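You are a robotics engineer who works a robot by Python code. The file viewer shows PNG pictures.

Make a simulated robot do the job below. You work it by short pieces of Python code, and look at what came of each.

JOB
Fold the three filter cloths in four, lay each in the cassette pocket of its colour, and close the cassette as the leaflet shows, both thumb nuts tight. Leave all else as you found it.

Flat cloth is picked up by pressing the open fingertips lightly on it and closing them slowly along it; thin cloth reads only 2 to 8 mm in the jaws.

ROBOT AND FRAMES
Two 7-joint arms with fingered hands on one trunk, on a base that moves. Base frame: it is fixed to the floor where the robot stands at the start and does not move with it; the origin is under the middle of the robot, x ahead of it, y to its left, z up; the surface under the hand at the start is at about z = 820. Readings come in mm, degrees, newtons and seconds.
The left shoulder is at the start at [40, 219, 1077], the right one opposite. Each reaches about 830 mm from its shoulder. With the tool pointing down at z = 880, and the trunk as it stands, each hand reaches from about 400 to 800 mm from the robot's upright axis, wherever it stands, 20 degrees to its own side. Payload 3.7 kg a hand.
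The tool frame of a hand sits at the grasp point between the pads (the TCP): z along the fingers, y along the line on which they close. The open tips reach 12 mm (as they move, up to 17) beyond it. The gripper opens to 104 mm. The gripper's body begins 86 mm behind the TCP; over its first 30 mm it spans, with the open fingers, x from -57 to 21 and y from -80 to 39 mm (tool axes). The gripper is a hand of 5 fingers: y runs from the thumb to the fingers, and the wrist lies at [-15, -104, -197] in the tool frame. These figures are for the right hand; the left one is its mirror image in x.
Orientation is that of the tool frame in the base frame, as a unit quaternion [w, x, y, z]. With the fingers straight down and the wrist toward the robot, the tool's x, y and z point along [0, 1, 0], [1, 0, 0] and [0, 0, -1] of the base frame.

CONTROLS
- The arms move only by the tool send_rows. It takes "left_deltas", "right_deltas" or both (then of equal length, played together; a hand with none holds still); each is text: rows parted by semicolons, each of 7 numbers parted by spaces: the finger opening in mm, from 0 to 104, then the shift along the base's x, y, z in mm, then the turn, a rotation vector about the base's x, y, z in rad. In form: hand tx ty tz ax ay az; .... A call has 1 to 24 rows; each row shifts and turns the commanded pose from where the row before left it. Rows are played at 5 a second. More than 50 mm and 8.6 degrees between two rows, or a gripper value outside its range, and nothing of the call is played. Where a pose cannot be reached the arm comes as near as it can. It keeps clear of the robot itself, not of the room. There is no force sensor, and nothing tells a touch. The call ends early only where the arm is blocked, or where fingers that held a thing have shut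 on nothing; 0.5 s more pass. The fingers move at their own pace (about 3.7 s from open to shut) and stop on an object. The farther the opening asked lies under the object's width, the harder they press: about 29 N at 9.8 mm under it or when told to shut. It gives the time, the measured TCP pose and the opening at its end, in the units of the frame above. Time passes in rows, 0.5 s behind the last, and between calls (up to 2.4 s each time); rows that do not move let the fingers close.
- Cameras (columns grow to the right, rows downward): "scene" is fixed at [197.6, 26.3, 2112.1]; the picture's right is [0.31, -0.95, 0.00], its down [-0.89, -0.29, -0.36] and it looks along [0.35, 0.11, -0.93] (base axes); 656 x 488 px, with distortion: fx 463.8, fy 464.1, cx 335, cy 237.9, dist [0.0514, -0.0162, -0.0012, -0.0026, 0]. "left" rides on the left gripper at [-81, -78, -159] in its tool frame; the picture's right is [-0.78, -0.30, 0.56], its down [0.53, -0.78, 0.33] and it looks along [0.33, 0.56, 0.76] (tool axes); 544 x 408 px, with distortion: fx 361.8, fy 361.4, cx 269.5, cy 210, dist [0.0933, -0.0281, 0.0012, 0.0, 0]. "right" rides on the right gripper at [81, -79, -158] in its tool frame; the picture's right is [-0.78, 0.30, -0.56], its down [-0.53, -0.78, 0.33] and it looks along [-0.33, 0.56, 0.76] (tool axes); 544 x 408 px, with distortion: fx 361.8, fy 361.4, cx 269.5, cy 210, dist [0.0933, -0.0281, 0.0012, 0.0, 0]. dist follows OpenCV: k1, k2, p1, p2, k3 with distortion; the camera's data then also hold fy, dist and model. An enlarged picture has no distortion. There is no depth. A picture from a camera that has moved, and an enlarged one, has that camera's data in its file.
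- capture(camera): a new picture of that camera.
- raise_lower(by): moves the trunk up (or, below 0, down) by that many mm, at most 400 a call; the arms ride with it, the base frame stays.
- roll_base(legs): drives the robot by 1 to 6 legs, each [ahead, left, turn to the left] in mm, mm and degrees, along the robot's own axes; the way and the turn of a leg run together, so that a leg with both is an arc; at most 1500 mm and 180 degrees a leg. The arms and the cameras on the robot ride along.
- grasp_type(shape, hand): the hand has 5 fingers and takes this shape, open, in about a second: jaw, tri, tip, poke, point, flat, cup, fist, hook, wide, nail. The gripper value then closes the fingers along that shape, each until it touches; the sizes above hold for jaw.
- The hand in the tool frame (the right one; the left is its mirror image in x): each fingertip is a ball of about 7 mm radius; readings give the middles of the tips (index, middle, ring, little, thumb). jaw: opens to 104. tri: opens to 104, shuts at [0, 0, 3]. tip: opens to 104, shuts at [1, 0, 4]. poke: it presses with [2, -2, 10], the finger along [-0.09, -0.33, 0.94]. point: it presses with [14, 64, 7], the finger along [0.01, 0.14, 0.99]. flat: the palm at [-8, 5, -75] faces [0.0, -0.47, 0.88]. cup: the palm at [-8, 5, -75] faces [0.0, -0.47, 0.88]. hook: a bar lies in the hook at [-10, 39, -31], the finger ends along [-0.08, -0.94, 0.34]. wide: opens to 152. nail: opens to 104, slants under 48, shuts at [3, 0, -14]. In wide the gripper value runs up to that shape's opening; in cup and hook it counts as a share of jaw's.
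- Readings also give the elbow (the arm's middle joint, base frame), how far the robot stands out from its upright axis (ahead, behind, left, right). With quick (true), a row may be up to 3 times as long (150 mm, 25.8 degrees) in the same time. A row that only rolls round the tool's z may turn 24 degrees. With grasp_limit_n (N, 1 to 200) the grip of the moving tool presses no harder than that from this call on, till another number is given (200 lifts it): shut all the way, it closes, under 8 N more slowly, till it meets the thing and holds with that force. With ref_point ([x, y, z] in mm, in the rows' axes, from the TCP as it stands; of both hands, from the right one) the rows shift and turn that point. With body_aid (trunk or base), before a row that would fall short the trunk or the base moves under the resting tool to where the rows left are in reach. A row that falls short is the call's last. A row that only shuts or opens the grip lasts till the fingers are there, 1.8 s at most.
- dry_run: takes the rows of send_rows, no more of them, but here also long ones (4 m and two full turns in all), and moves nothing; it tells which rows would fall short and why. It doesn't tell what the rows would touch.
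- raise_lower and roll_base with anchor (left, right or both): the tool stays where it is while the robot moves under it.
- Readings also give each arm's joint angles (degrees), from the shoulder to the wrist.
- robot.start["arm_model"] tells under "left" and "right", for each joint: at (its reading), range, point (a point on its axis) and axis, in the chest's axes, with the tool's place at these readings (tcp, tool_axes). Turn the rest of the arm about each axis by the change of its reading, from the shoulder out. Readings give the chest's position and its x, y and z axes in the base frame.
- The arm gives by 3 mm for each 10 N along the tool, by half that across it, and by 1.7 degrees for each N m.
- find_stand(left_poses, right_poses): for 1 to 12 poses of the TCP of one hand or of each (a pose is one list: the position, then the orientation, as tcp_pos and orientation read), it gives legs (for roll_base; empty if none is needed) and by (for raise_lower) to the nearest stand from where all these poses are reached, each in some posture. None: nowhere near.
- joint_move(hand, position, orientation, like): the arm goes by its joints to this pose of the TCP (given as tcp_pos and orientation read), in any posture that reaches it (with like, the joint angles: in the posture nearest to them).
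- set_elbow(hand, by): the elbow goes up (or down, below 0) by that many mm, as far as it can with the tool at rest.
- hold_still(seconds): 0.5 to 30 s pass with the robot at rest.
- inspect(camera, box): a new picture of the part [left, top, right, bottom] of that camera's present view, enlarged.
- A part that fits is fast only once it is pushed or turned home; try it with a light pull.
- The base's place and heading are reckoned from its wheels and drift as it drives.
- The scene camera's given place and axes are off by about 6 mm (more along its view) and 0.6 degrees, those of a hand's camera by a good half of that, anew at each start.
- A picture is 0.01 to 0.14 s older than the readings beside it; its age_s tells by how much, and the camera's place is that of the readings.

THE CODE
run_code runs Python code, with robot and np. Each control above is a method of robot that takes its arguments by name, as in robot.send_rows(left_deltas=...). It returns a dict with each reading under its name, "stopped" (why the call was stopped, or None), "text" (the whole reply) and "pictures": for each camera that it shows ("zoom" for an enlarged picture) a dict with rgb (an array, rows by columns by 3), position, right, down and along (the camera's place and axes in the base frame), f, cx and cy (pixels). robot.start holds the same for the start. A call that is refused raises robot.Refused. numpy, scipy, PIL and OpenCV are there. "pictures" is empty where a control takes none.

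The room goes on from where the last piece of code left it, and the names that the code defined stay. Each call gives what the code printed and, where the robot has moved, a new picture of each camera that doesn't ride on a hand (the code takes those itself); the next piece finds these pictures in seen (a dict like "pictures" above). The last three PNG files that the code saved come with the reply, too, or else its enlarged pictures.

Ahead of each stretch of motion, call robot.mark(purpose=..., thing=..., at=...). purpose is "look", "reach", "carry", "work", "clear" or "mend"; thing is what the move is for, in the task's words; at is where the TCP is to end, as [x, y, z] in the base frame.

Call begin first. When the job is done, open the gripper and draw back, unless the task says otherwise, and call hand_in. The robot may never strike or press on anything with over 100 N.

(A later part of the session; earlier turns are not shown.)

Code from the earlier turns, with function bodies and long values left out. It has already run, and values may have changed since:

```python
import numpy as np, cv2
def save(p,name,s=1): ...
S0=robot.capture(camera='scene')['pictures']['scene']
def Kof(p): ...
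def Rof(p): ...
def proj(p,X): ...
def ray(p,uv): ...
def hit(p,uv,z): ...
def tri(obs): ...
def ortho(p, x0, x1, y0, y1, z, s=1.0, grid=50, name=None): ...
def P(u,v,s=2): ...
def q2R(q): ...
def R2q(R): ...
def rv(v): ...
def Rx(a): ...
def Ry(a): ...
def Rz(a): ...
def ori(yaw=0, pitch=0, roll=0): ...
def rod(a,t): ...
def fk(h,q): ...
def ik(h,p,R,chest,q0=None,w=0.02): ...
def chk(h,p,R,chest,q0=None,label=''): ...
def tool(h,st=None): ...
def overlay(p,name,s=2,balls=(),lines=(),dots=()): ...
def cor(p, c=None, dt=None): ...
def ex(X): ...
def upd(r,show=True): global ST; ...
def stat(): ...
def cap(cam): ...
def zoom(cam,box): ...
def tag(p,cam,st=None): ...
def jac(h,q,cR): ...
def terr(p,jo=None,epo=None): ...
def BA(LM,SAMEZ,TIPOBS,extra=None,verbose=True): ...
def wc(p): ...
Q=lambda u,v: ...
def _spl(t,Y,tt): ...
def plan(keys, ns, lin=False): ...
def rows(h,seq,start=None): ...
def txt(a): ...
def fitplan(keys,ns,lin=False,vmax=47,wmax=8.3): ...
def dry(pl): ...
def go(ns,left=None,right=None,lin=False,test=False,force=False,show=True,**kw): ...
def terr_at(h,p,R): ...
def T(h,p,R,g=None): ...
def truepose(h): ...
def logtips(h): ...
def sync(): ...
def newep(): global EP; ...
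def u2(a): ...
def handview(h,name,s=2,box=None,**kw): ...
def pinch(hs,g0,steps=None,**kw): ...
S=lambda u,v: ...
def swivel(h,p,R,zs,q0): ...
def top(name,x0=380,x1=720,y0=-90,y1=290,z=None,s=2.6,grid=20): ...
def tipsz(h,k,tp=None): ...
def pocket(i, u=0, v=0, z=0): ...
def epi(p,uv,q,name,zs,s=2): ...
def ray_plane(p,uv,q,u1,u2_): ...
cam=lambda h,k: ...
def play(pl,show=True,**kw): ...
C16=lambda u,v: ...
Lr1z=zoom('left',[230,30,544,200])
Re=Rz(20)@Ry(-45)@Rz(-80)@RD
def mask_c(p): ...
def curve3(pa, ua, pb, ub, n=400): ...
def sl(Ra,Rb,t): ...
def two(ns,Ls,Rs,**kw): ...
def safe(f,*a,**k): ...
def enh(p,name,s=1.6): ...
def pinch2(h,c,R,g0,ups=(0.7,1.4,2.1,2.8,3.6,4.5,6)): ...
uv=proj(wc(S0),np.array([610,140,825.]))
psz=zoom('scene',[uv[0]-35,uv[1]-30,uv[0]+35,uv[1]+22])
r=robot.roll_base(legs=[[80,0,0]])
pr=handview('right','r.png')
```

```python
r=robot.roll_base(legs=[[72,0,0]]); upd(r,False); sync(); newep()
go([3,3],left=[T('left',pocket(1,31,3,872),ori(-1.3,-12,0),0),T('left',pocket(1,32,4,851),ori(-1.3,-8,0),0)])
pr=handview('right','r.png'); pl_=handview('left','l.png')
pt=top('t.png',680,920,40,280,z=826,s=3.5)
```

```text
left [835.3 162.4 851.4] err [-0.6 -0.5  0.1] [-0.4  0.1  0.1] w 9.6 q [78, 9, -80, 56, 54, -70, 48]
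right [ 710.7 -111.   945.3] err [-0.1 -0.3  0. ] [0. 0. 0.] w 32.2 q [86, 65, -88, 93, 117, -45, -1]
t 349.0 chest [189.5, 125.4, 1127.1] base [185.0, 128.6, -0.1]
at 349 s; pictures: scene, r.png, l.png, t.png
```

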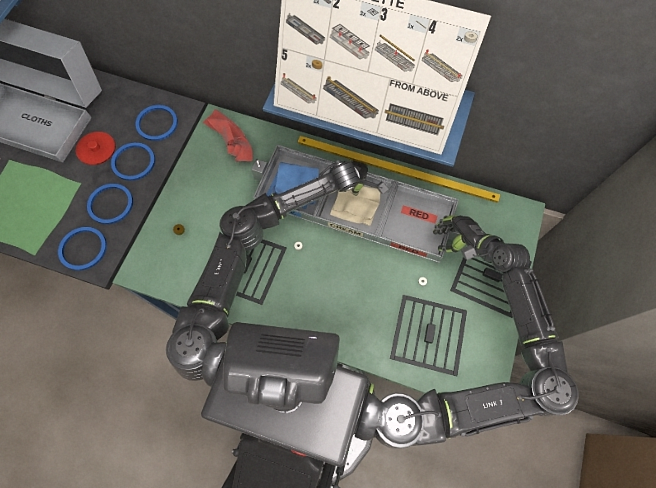

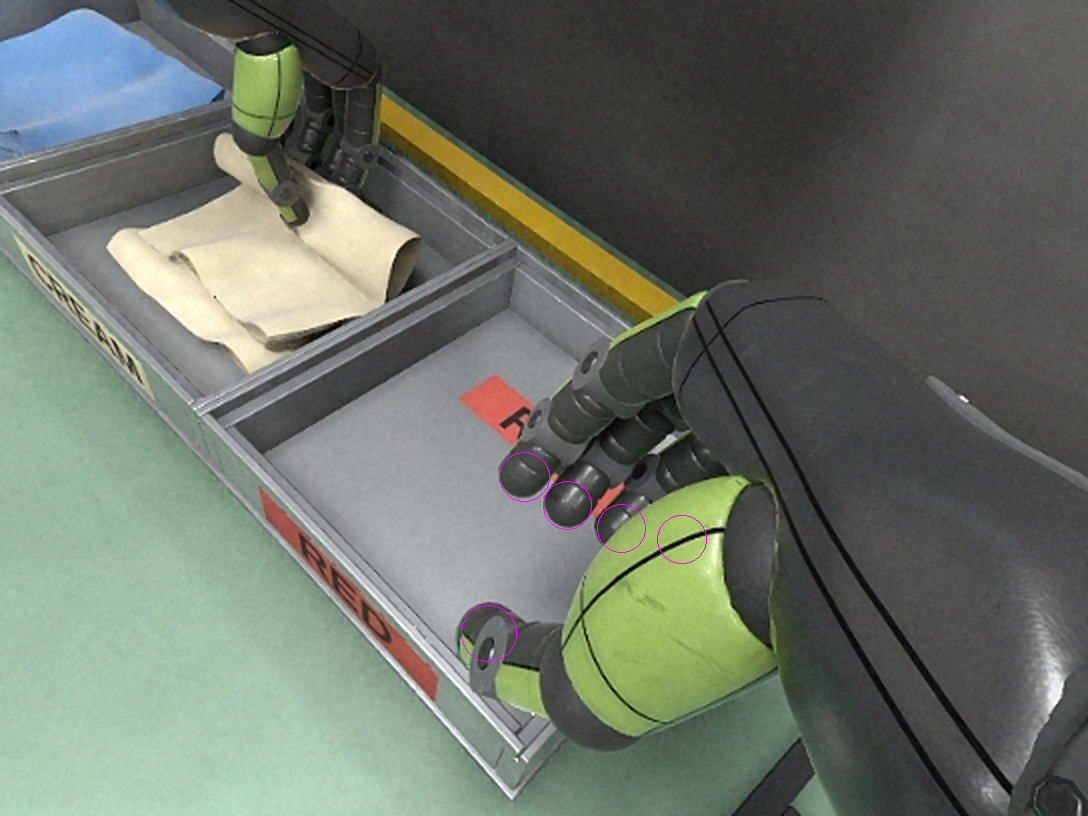

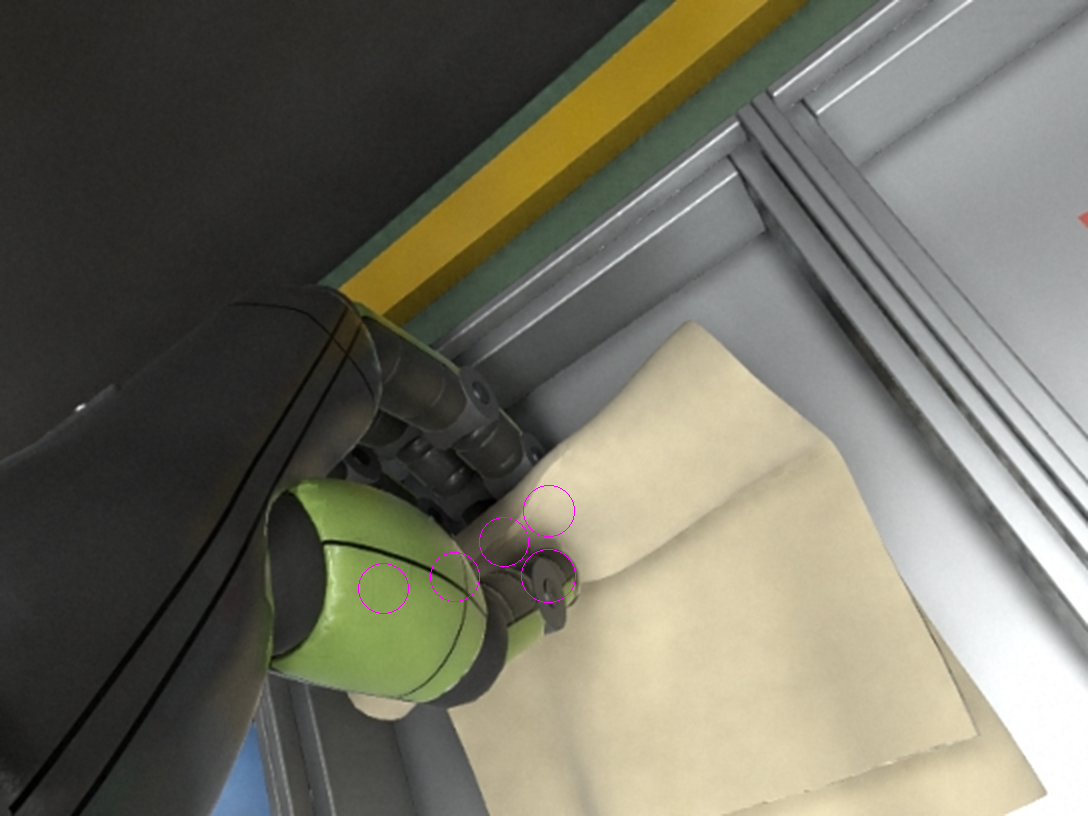

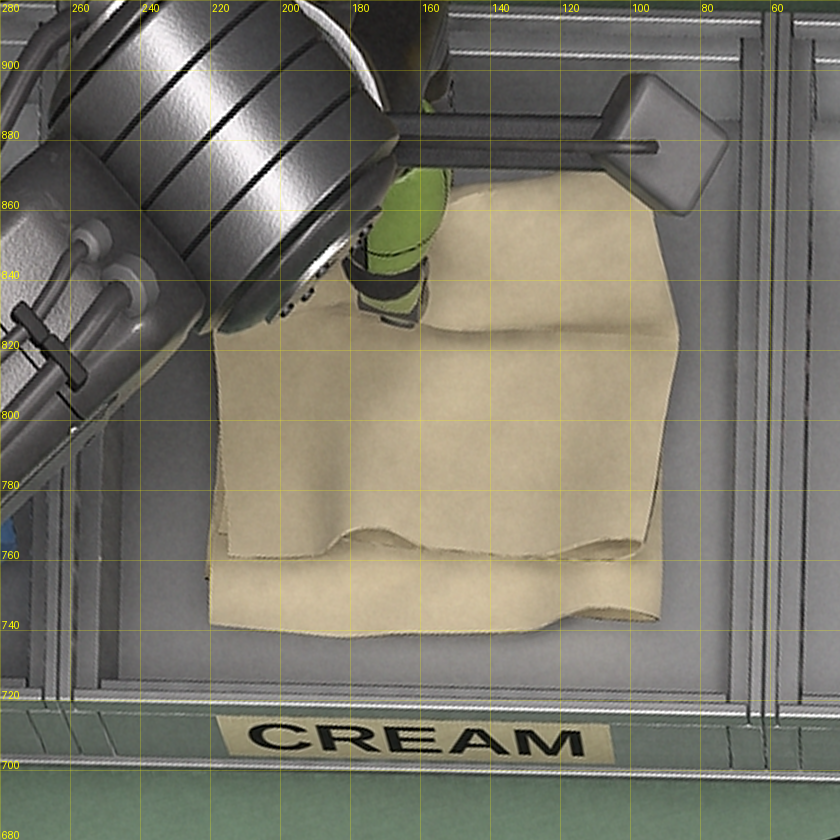

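```python
robot.mark(purpose='clear',thing='cream filter cloth',at=[740,300,960])
Rp=lambda pit: ori(-1.3,pit,0)
seq=[(32,4,851,-8,14),(32,4,851,-7,22),(32,4,851,-6,30),(32,4,852,-5,38),(32,4,853,-4,45),(33,4,857,-2,52),(34,4,864,1,58),(35,4,874,4,62),(33,4,888,8,62)]
safe(play,{'left':[T('left',pocket(1,u,v,z),Rp(pit),float(g)) for u,v,z,pit,g in seq]})
pr=handview('right','r.png'); pl_=handview('left','l.png')
```

```text
left [835.9 162.7 888.6] err [-1.1 -0.2  0.1] [-0.2 -0.2  0. ] w 63.2 q [79, 17, -83, 76, 39, -68, 65]
right [ 710.6 -110.9  945.3] err [-0.2 -0.2  0. ] [0. 0. 0.] w 32.2 q [86, 65, -88, 93, 117, -45, -2]
t 352.2 chest [189.2, 125.7, 1127.3] base [185.0, 128.6, -0.1]
at 352 s; pictures: scene, r.png, l.png
```

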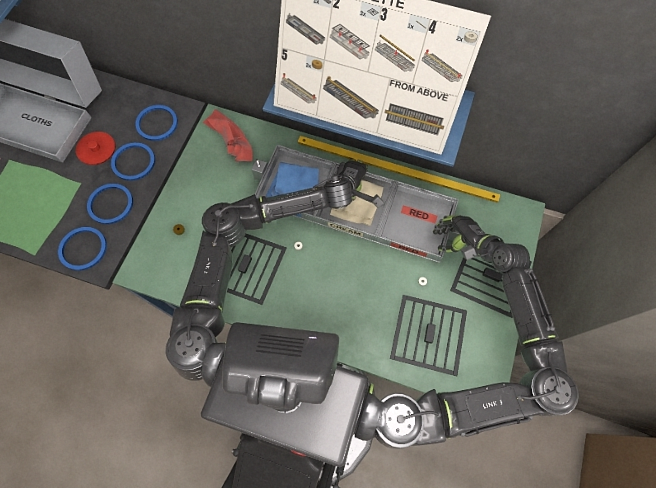

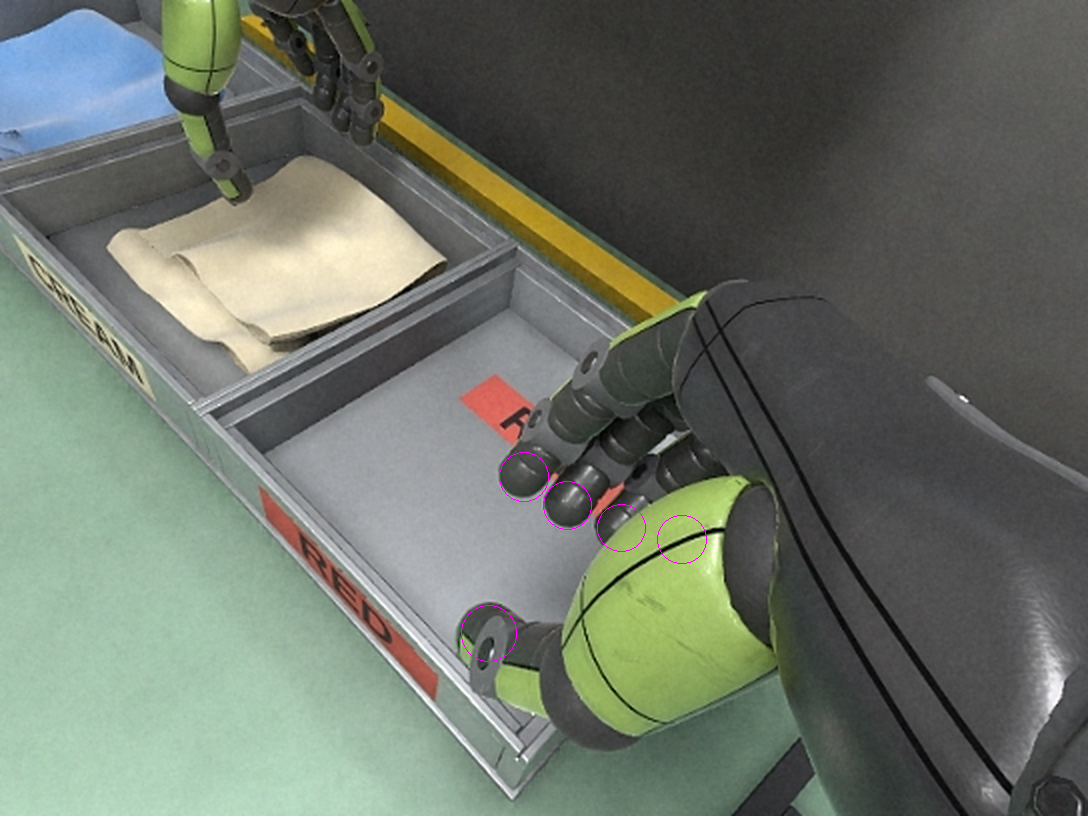

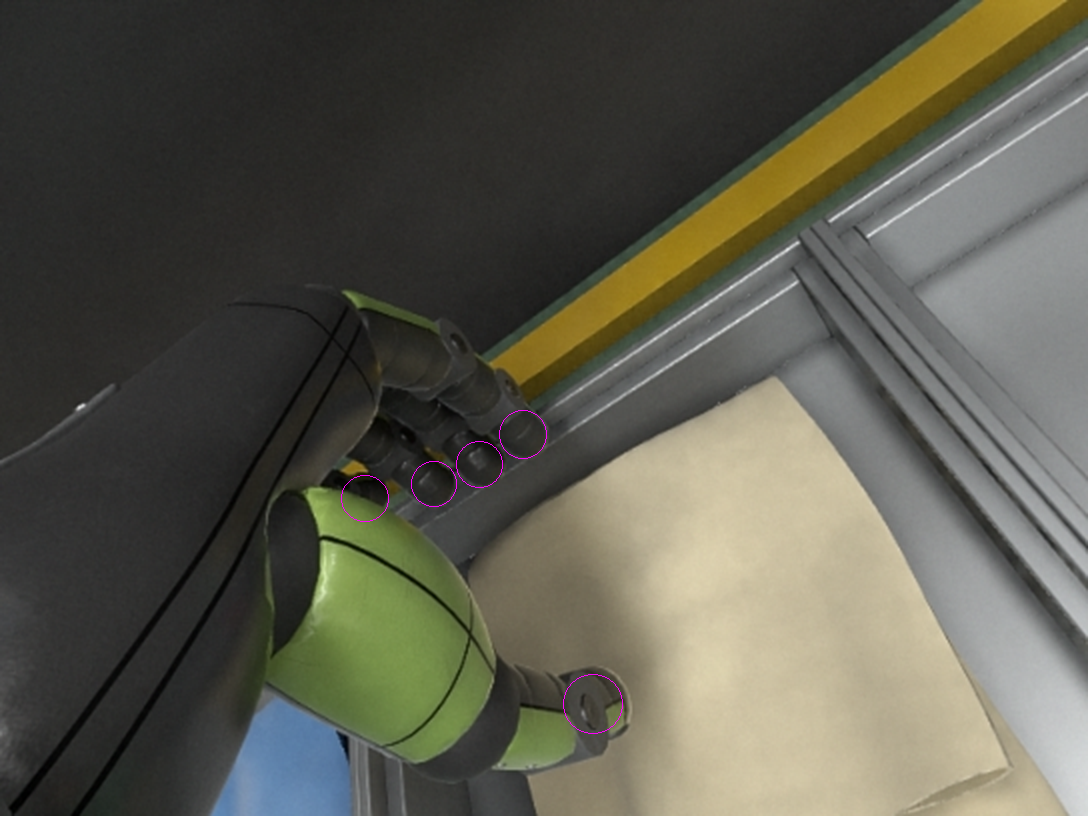

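```python
save(Lr1z,'a.png',2); Zr3=zoom('scene',[200,103,272,167]); save(Zr3,'b.png',1.6); print(Lr1z['rgb'].shape)
```

```text
(410, 544, 3)
at 352 s; pictures: a.png, b.png
```

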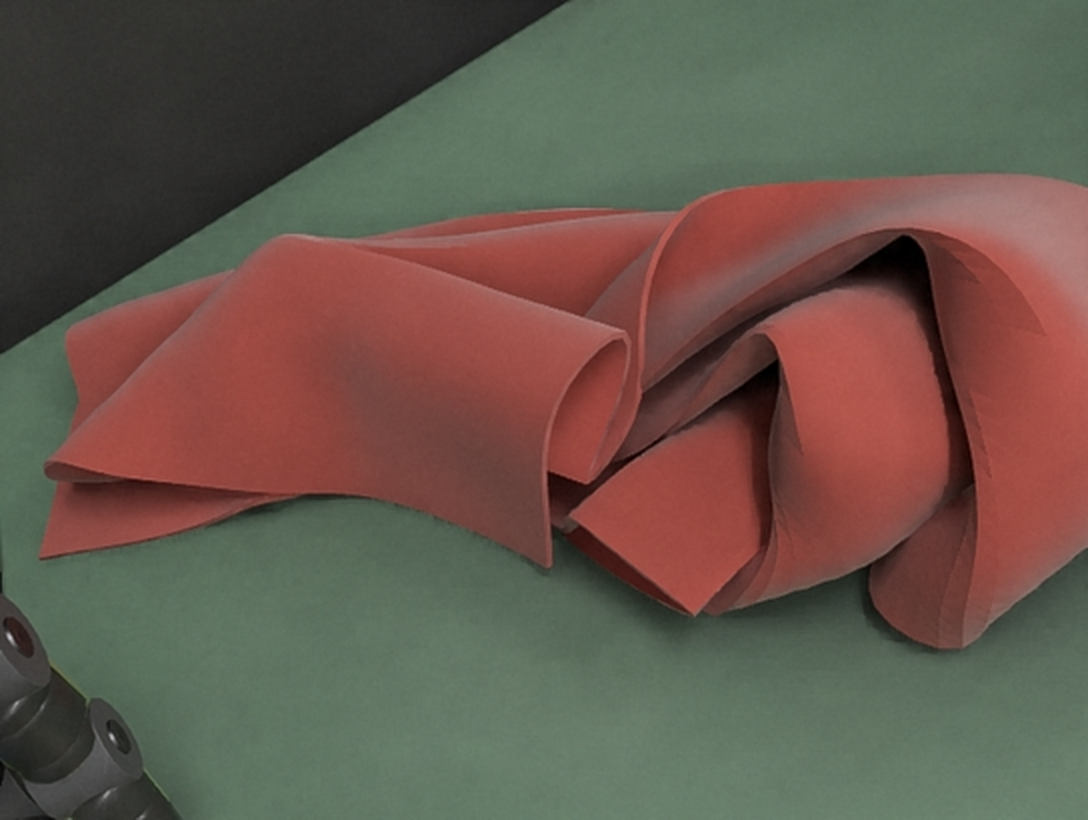

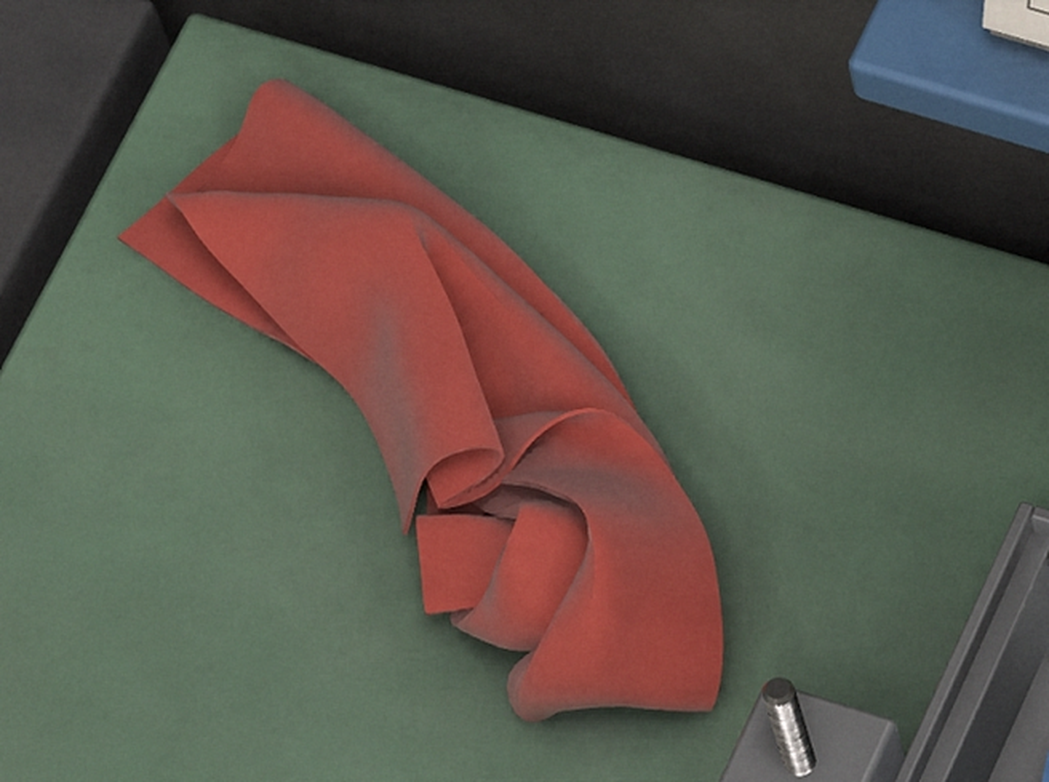

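```python
a_,b_=wc(Lr1z),wc(Zr3)
for n,a,b in [('c1',(40,557),(118,238)),('c2',(550,568),(408,535)),('c3',(570,515),(417,516)),('f3',(695,615),(427,613)),('foldL',(45,468),(168,196)),('archtop',(620,332),(497,451)),('valley',(588,483),(440,507)),('peak',(285,237),(415,215)),('wall',(720,190),(590,409))]:
    print(n,tri([(a_,P(*a)),(b_,S(*b))]))
print('edge');[print(x) for x in curve3(a_,[P(*u) for u in [(548,500),(549,430),(560,390),(585,355),(610,337)]],b_,[S(*u) for u in [(408,535),(416,500),(427,472),(445,457),(470,449),(495,450)]])]
print('far leg');[print(x) for x in curve3(a_,[P(*u) for u in [(630,360),(625,410),(605,455)]],b_,[S(*u) for u in [(501,456),(497,472),(480,488),(460,500),(440,507)]])]
print('ridge');[print(x) for x in curve3(a_,[P(*u) for u in [(560,313),(480,286),(400,260)]],b_,[S(*u) for u in [(497,445),(480,390),(455,315),(435,260),(418,225)]])]
print('near edge');[print(x) for x in curve3(a_,[P(*u) for u in [(500,540),(430,512),(350,496)]],b_,[S(*u) for u in [(408,535),(395,480),(375,435),(345,388),(300,350)]])]
print('wall');[print(x) for x in curve3(a_,[P(*u) for u in [(638,390),(645,300),(670,230)]],b_,[S(*u) for u in [(480,495),(510,465),(535,435),(565,415),(590,409)]])]
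```

```text
c1 (array([930.6, 722.5, 823.4]), array([0.9, 0.9]))
c2 (array([867.5, 612.4, 823.5]), array([0.3, 0.3]))
c3 (array([863.8, 603.9, 841.8]), array([0.5, 0.5]))
f3 (array([840.1, 592.6, 836.7]), array([0.3, 0.3]))
foldL (array([936.3, 705.4, 842. ]), array([0.7, 0.7]))
archtop (array([881.2, 585.5, 855.9]), array([0.2, 0.2]))
valley (array([868.6, 599.6, 841. ]), array([0.5, 0.5]))
peak (array([941.7, 633.1, 856.8]), array([0.6, 0.6]))
wall (array([897.6, 565.2, 857.7]), array([2., 2.]))
edge
(array([867.9, 606.1, 841.8]), array([0., 0.]))
(array([869.9, 600.4, 856. ]), array([0., 0.]))
(array([873.4, 596.4, 859.3]), array([0., 0.]))
(array([866.5, 590.5, 872.3]), array([0., 0.]))
(array([856.8, 586.2, 884.9]), array([0., 0.]))
far leg
(array([879.7, 585.9, 850.2]), array([0., 0.]))
(array([872.4, 589.6, 848.6]), array([0., 0.]))
(array([865.1, 594.7, 850.1]), array([0., 0.]))
ridge
(array([891.2, 592.4, 855.1]), array([0., 0.]))
(array([904.2, 602.2, 856.3]), array([0., 0.]))
(array([918.1, 613.1, 857.8]), array([0., 0.]))
near edge
(array([877.2, 618.8, 823.6]), array([0.1, 0.1]))
(array([890.1, 629.5, 823.7]), array([0.1, 0.1]))
(array([903.1, 644. , 823.4]), array([0., 0.]))
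wall
(array([874.3, 586.6, 849.1]), array([0., 0.]))
(array([886.7, 580.3, 853.1]), array([0., 0.]))
(array([888.9, 573.2, 862.2]), array([0., 0.]))
at 352 s; pictures: none, as the robot has not moved
```

```python
Rred=ori(-52,0,30); cred=np.array([889,604,850.])
for ch in ([205,300,1126],[205,340,1126],[205,380,1126],[190,380,1126]):
    chk('left',cred,Rred,ch,[78,37,-71,92,79,-63,2],str(ch))
    print('   reach',np.linalg.norm(cred+Rred@np.array([15,-104,-197])-(np.array(ch)+[40,219,0])).round(0))
```

```text
[205, 300, 1126] left [889. 604. 850.] err 0.0 q [ 62.  40. -57.  65.  65. -47. -44.] marg 63 j2 elb [ 473.  708. 1018.]
   reach 534.0
[205, 340, 1126] left [889. 604. 850.] err 0.0 q [ 62.  37. -58.  68.  59. -48. -37.] marg 60 j2 elb [ 482.  735. 1015.]
   reach 527.0
[205, 380, 1126] left [889. 604. 850.] err 0.0 q [ 64.  34. -62.  69.  55. -48. -29.] marg 57 j2 elb [ 493.  761. 1018.]
   reach 523.0
[190, 380, 1126] left [889. 604. 850.] err 0.0 q [ 66.  32. -63.  64.  58. -47. -33.] marg 55 j2 elb [ 487.  749. 1021.]
   reach 538.0
at 352 s; pictures: none, as the robot has not moved
```

```python
robot.mark(purpose='reach',thing='corner of the red filter cloth',at=[889,604,850])
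go([8],left=[(np.array([775,330,965.]),ori(-25,10,10),40)],right=[(np.array([620,-150,965.]),ori(10,5,35),30)],show=False)
r=robot.roll_base(legs=[[10,160,0]]); upd(r,False); sync(); newep()
up=-Rred[:,2]*0.6+np.array([0,0,.5]); up/=np.linalg.norm(up)
go([7],left=[T('left',cred+up*55,Rred,32)])
pl_=handview('left','l.png',dots=[cred,[867.5,612.4,823.5],[881.2,585.5,855.9]])
pc=top('t.png',690,910,50,460,z=828,s=2.5)
```

```text
left [878.2 597.6 903.2] err [ 0.1  0.3 -0.2] [-0.  -0.1 -0.1] w 32.2 q [81, 47, -83, 70, 78, -42, -36]
right [630.4  11.4 965.3] err [-0.1 -0.9 -0.2] [0. 0. 0.] w 32.2 q [84, 88, -88, 116, 112, -38, 16]
t 358.0 chest [199.5, 287.1, 1127.9] base [198.9, 288.9, -0.0]
at 358 s; pictures: scene, l.png, t.png
```

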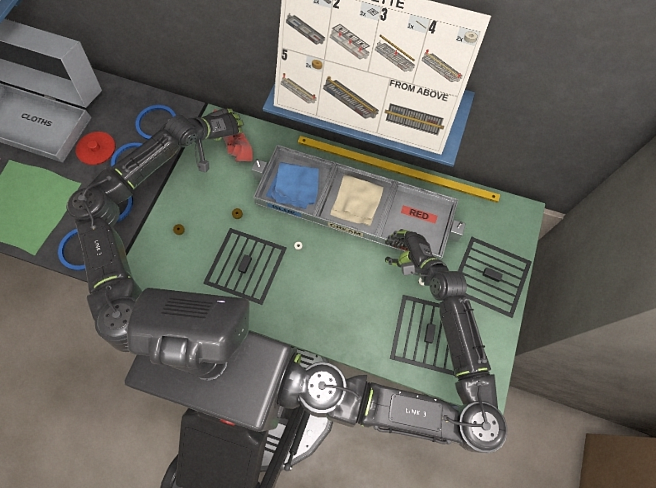

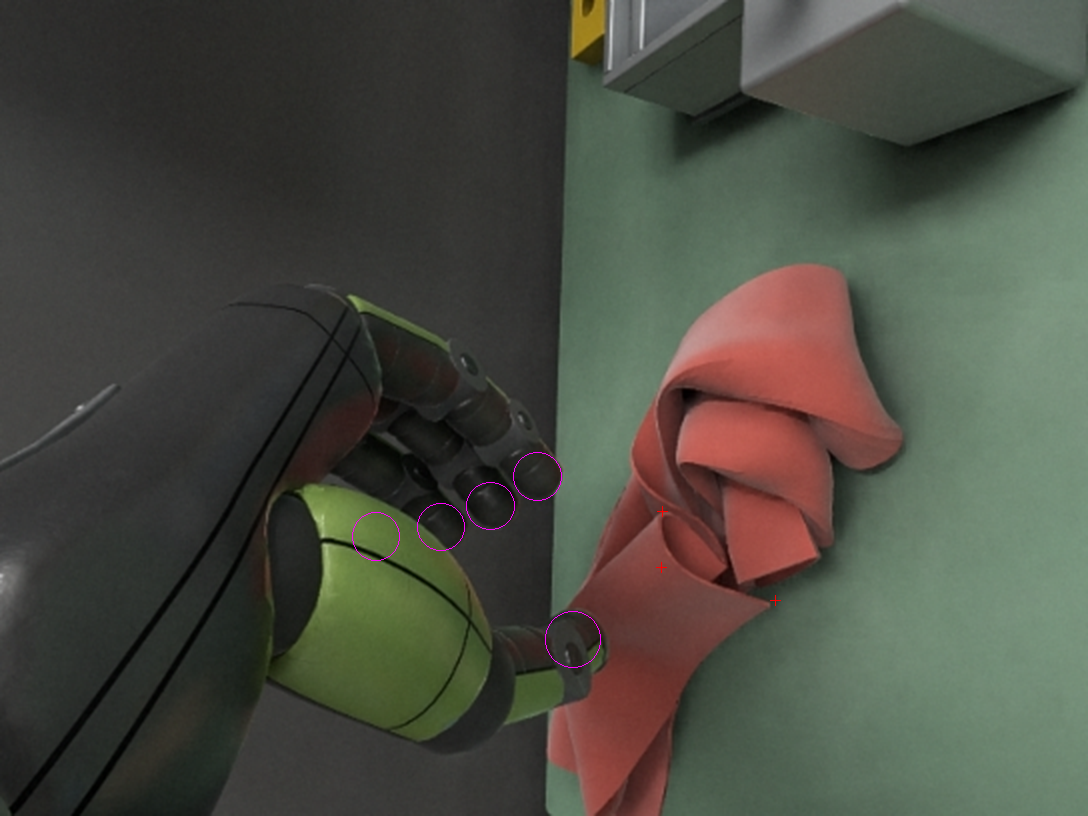

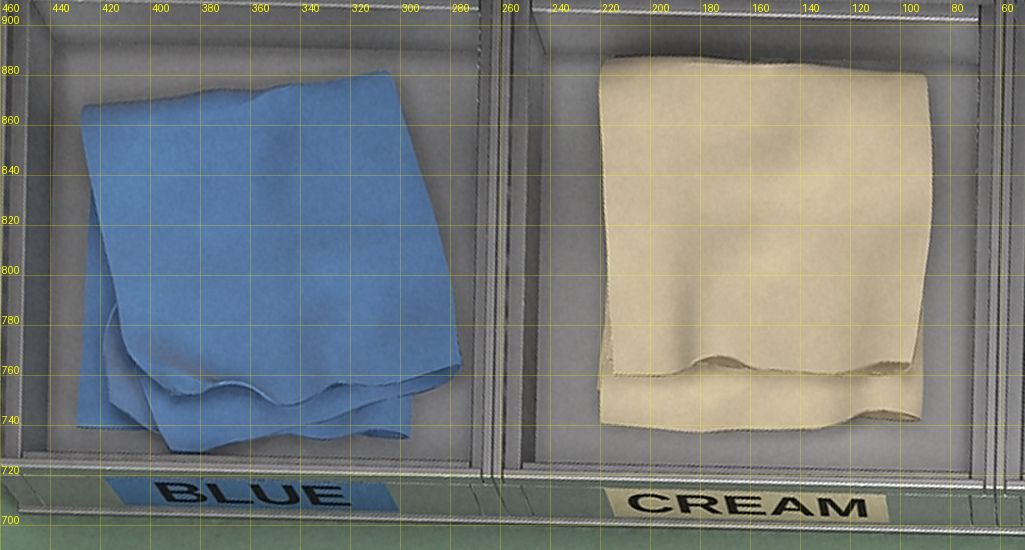

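```python
cred=np.array([888.5,605,847.5])
go([3,2],left=[T('left',cred+[-1,-1,18],Rred,32),T('left',cred,Rred,32)],show=False)
pl_=handview('left','l0.png',box=[190,170,400,340],s=1.6)
pinch(['left'],32,grasp_limit_n=7); logtips('left')
safe(go,[4],left=[T('left',cred+[-6,-2,40],Rred,0)]); logtips('left')
pl_=handview('left','l.png')
```

```text
left [889.4 607.3 848.5] err [-0.4 -0.7  0.4] [-0.1 -0.2 -0.1] w 17.4 q [76, 44, -84, 62, 82, -35, -43]
right [630.4  11.4 965.4] err [-0.1 -0.9 -0.1] [0. 0. 0.] w 32.2 q [84, 88, -88, 116, 112, -38, 16]
t 361.6 chest [199.4, 287.1, 1127.9] base [198.9, 288.9, -0.0]
left jaw 17.4 [[-6.1, 12.2, 3.1], [12.4, 15.0, 2.8], [26.3, 12.6, -0.2], [43.0, 14.0, -11.8], [-1.6, -7.0, 0.2]]
left [883.6 604.5 888.5] err [-0.2 -1.4  0.4] [-0.1 -0.2 -0.1] w 10.8 q [80, 46, -83, 67, 80, -40, -39]
right [630.4  11.3 965.3] err [-0.1 -1.  -0.2] [0. 0. 0.] w 32.2 q [84, 88, -88, 116, 112, -38, 16]
t 363.0 chest [199.3, 287.1, 1127.9] base [198.9, 288.9, -0.0]
left jaw 10.8 [[-6.2, 10.0, 3.6], [10.7, 12.1, 4.0], [27.4, 7.8, -0.3], [42.6, 9.3, -11.7], [-1.2, -5.5, 1.5]]
at 363 s; pictures: scene, l0.png, l.png
```

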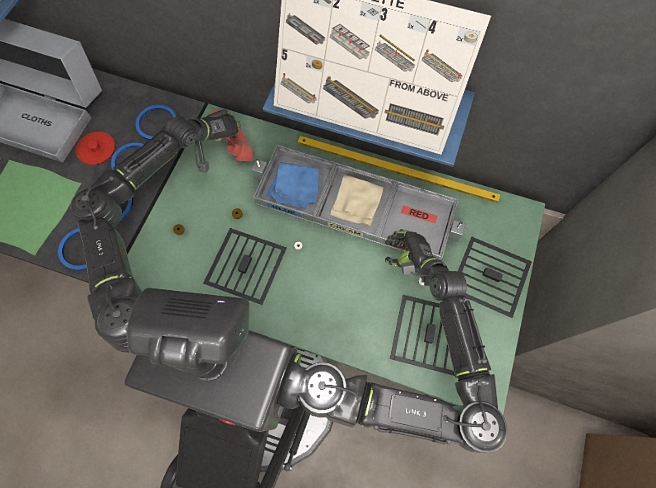

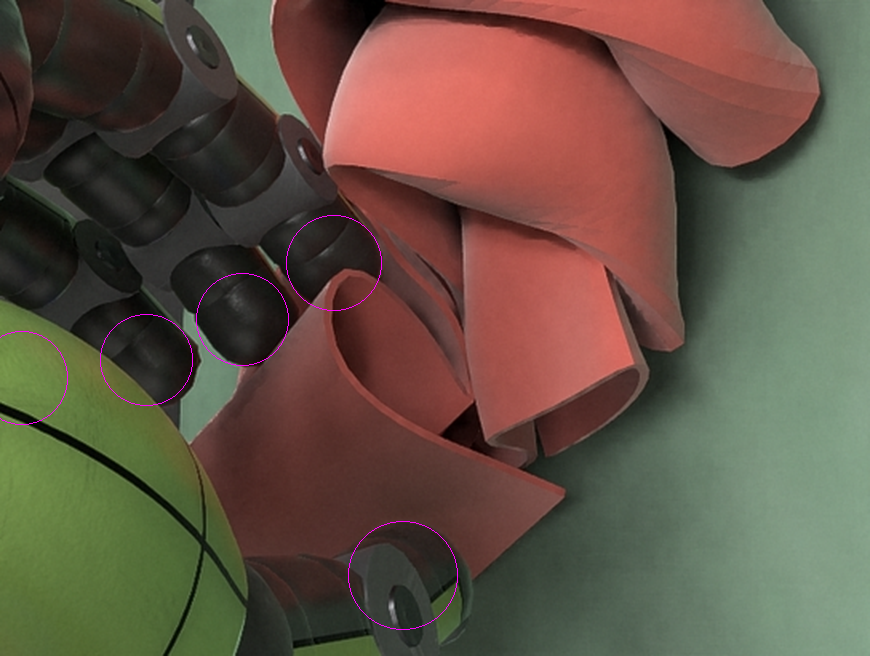

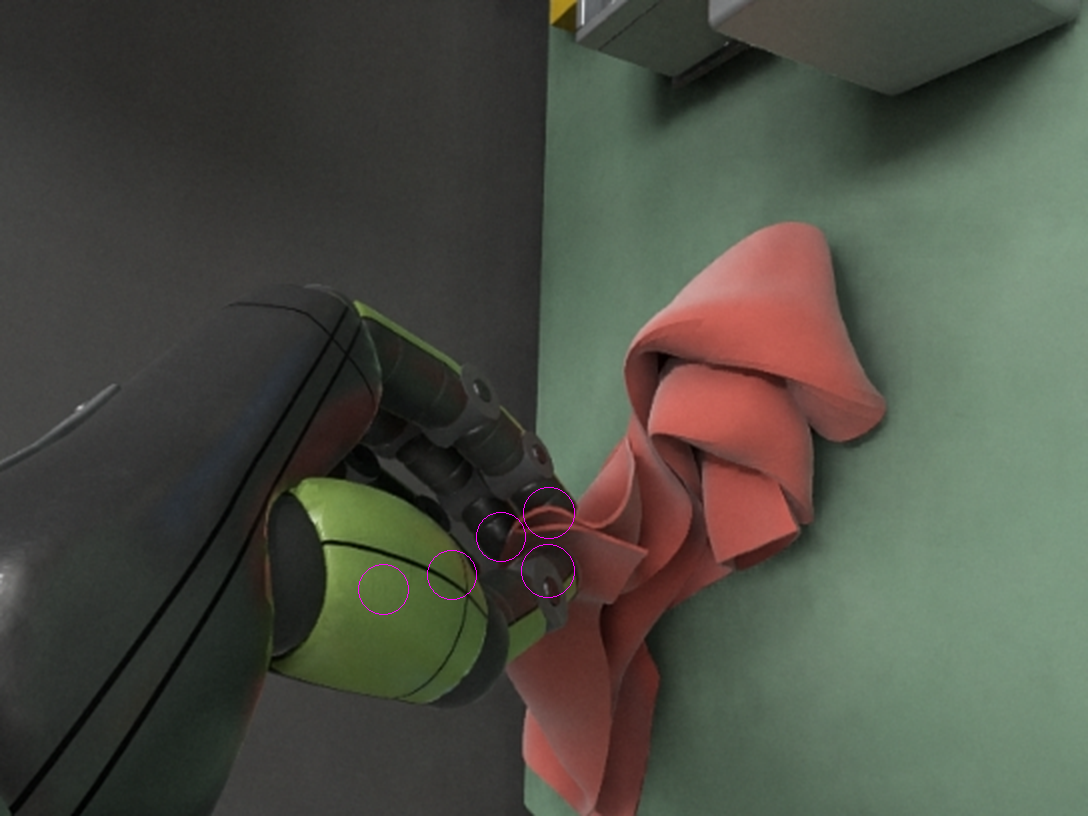

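```python
robot.mark(purpose='carry',thing='red filter cloth',at=[570,200,1200])
safe(go,[7,6],left=[(np.array([865,612,1070.]),ori(-52,0,36),0),(np.array([820,605,1215.]),Re,0)]); logtips('left')
p=zoom('scene',[120,40,300,220]); save(p,'z.png',1.5)
pl_=handview('left','l.png')
```

```text
left [ 820.6  604.3 1215.6] err [ 0.6 -0.7  0.6] [-0.  0. -0.] w 10.8 q [107, 55, -72, 80, 90, -62, -48]
right [630.4  11.7 965.2] err [-0.1 -0.6 -0.3] [0. 0. 0.] w 32.2 q [84, 88, -88, 115, 112, -37, 16]
t 366.0 chest [198.6, 287.4, 1128.1] base [198.9, 288.9, -0.1]
left jaw 10.8 [[-6.2, 10.0, 3.6], [10.7, 12.1, 4.0], [27.0, 7.2, -0.1], [42.6, 9.3, -11.7], [0.6, -6.5, 0.4]]
at 366 s; pictures: scene, z.png, l.png
```

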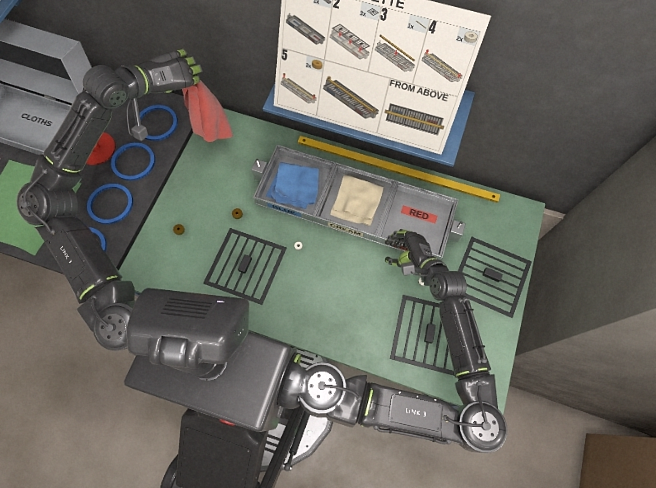

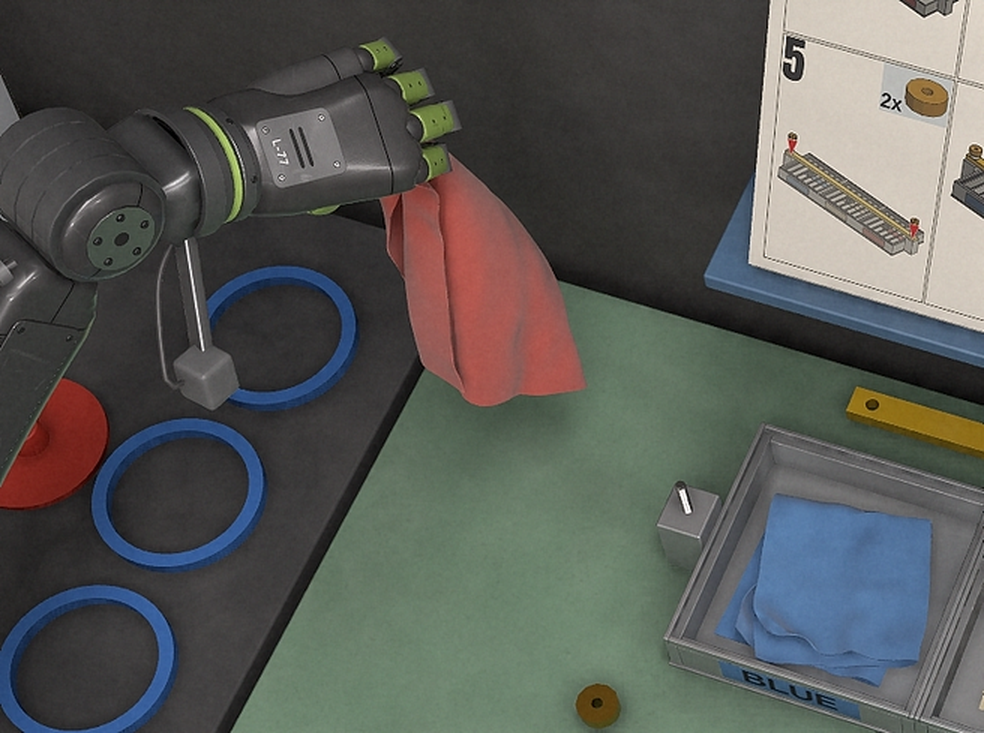

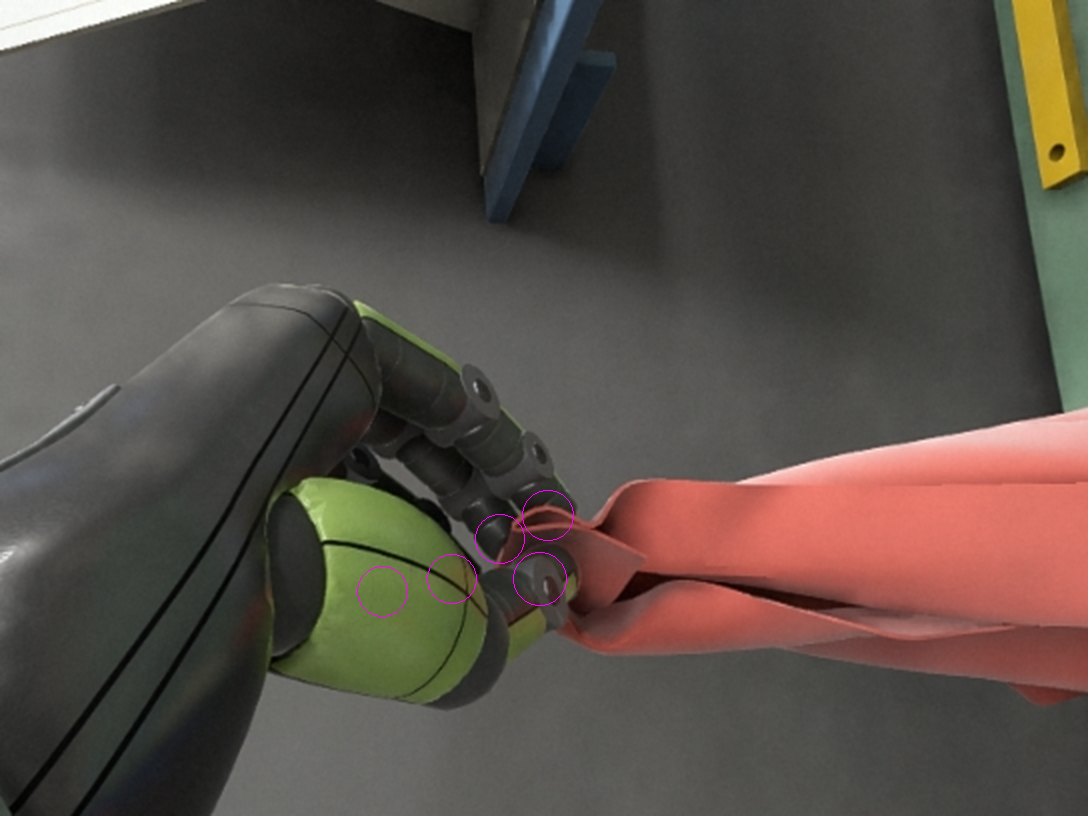

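```python
r=robot.roll_base(legs=[[-160,-160,0]]); upd(r,False); sync(); newep()
go([11],left=[(np.array([585,205,1200.]),Re,0)],right=[(np.array([510,55,985.]),ori(-12,0,55),28)])
pr=handview('right','r.png'); pl_=handview('left','l.png')
psz=zoom('scene',[270,205,365,290]); save(psz,'z.png',1.6)
```

```text
left [ 585.2  204.9 1199.4] err [ 0.2 -0.1 -0.6] [-0.3  0.1 -0. ] w 10.8 q [113, 36, -78, 105, 68, -70, 1]
right [510.3  55.4 985.4] err [0.3 0.4 0.4] [0.1 0.2 0. ] w 27.0 q [74, 61, -81, 130, 35, -42, 120]
t 373.6 chest [43.6, 133.7, 1128.7] base [43.4, 133.3, -0.4]
at 374 s; pictures: scene, r.png, l.png, z.png
```

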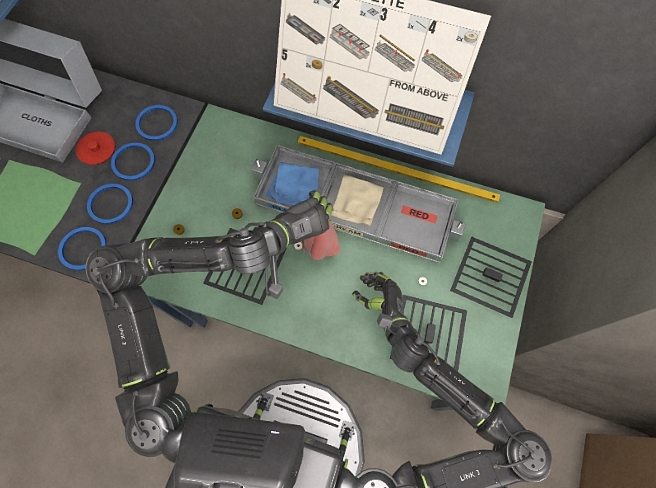

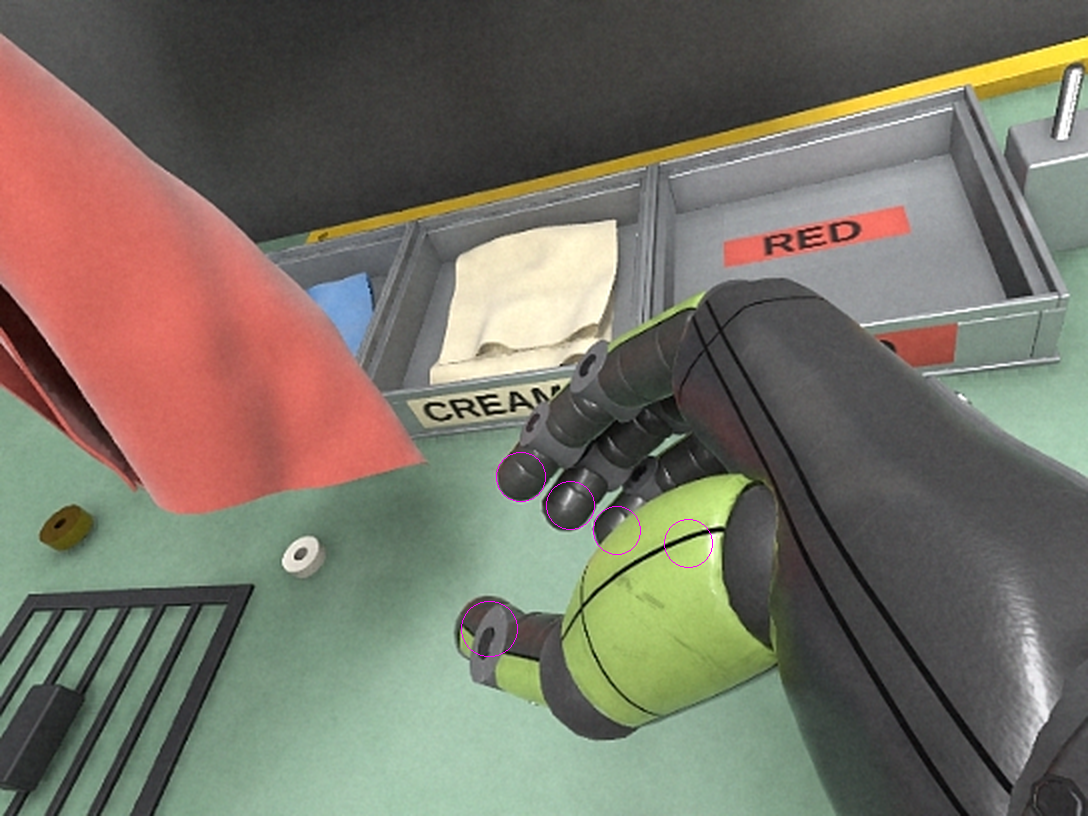

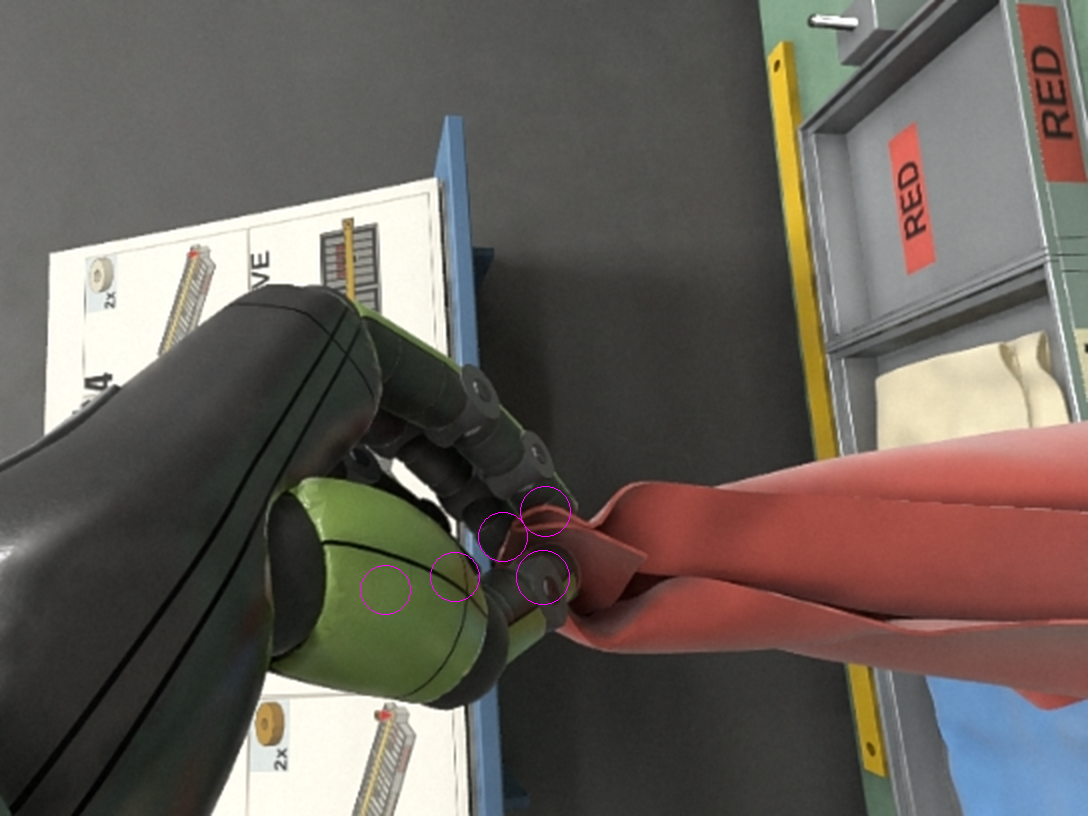

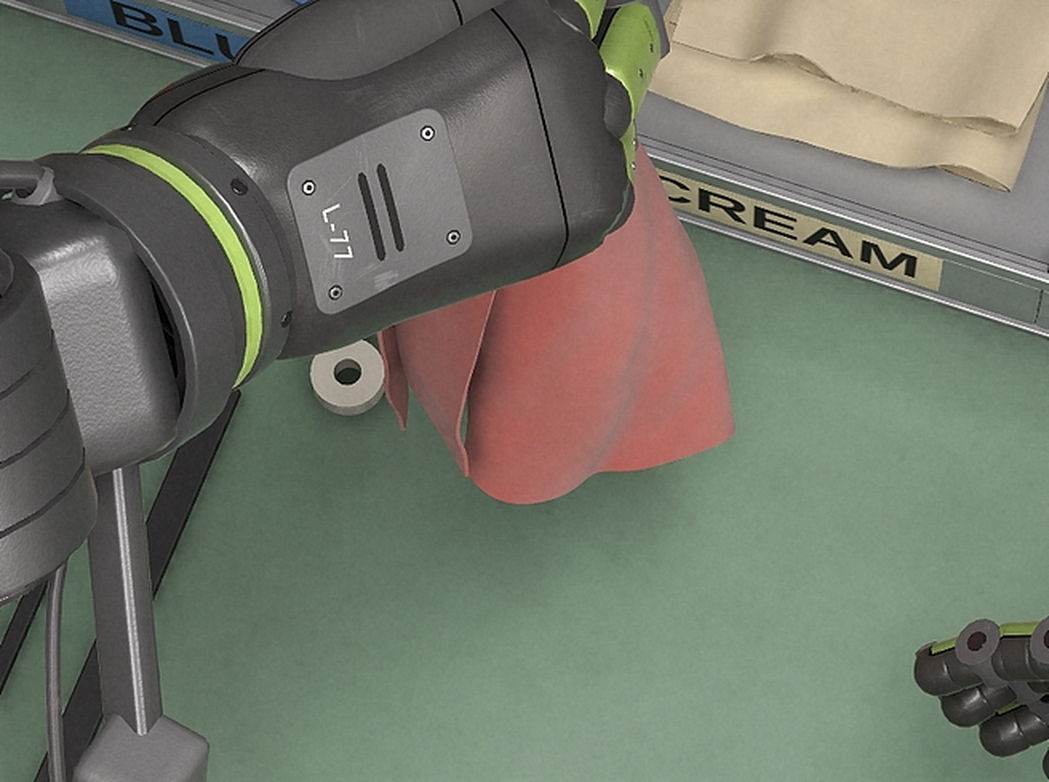

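```python
prz=zoom('right',[0,120,160,280]); save(prz,'rz.png',1.6)
psz=zoom('scene',[292,228,342,266]); save(psz,'z.png',1.6)
plz=zoom('left',[260,200,544,400]); save(plz,'lz.png',1.6)
```

```text
at 378 s; pictures: rz.png, z.png, lz.png
```

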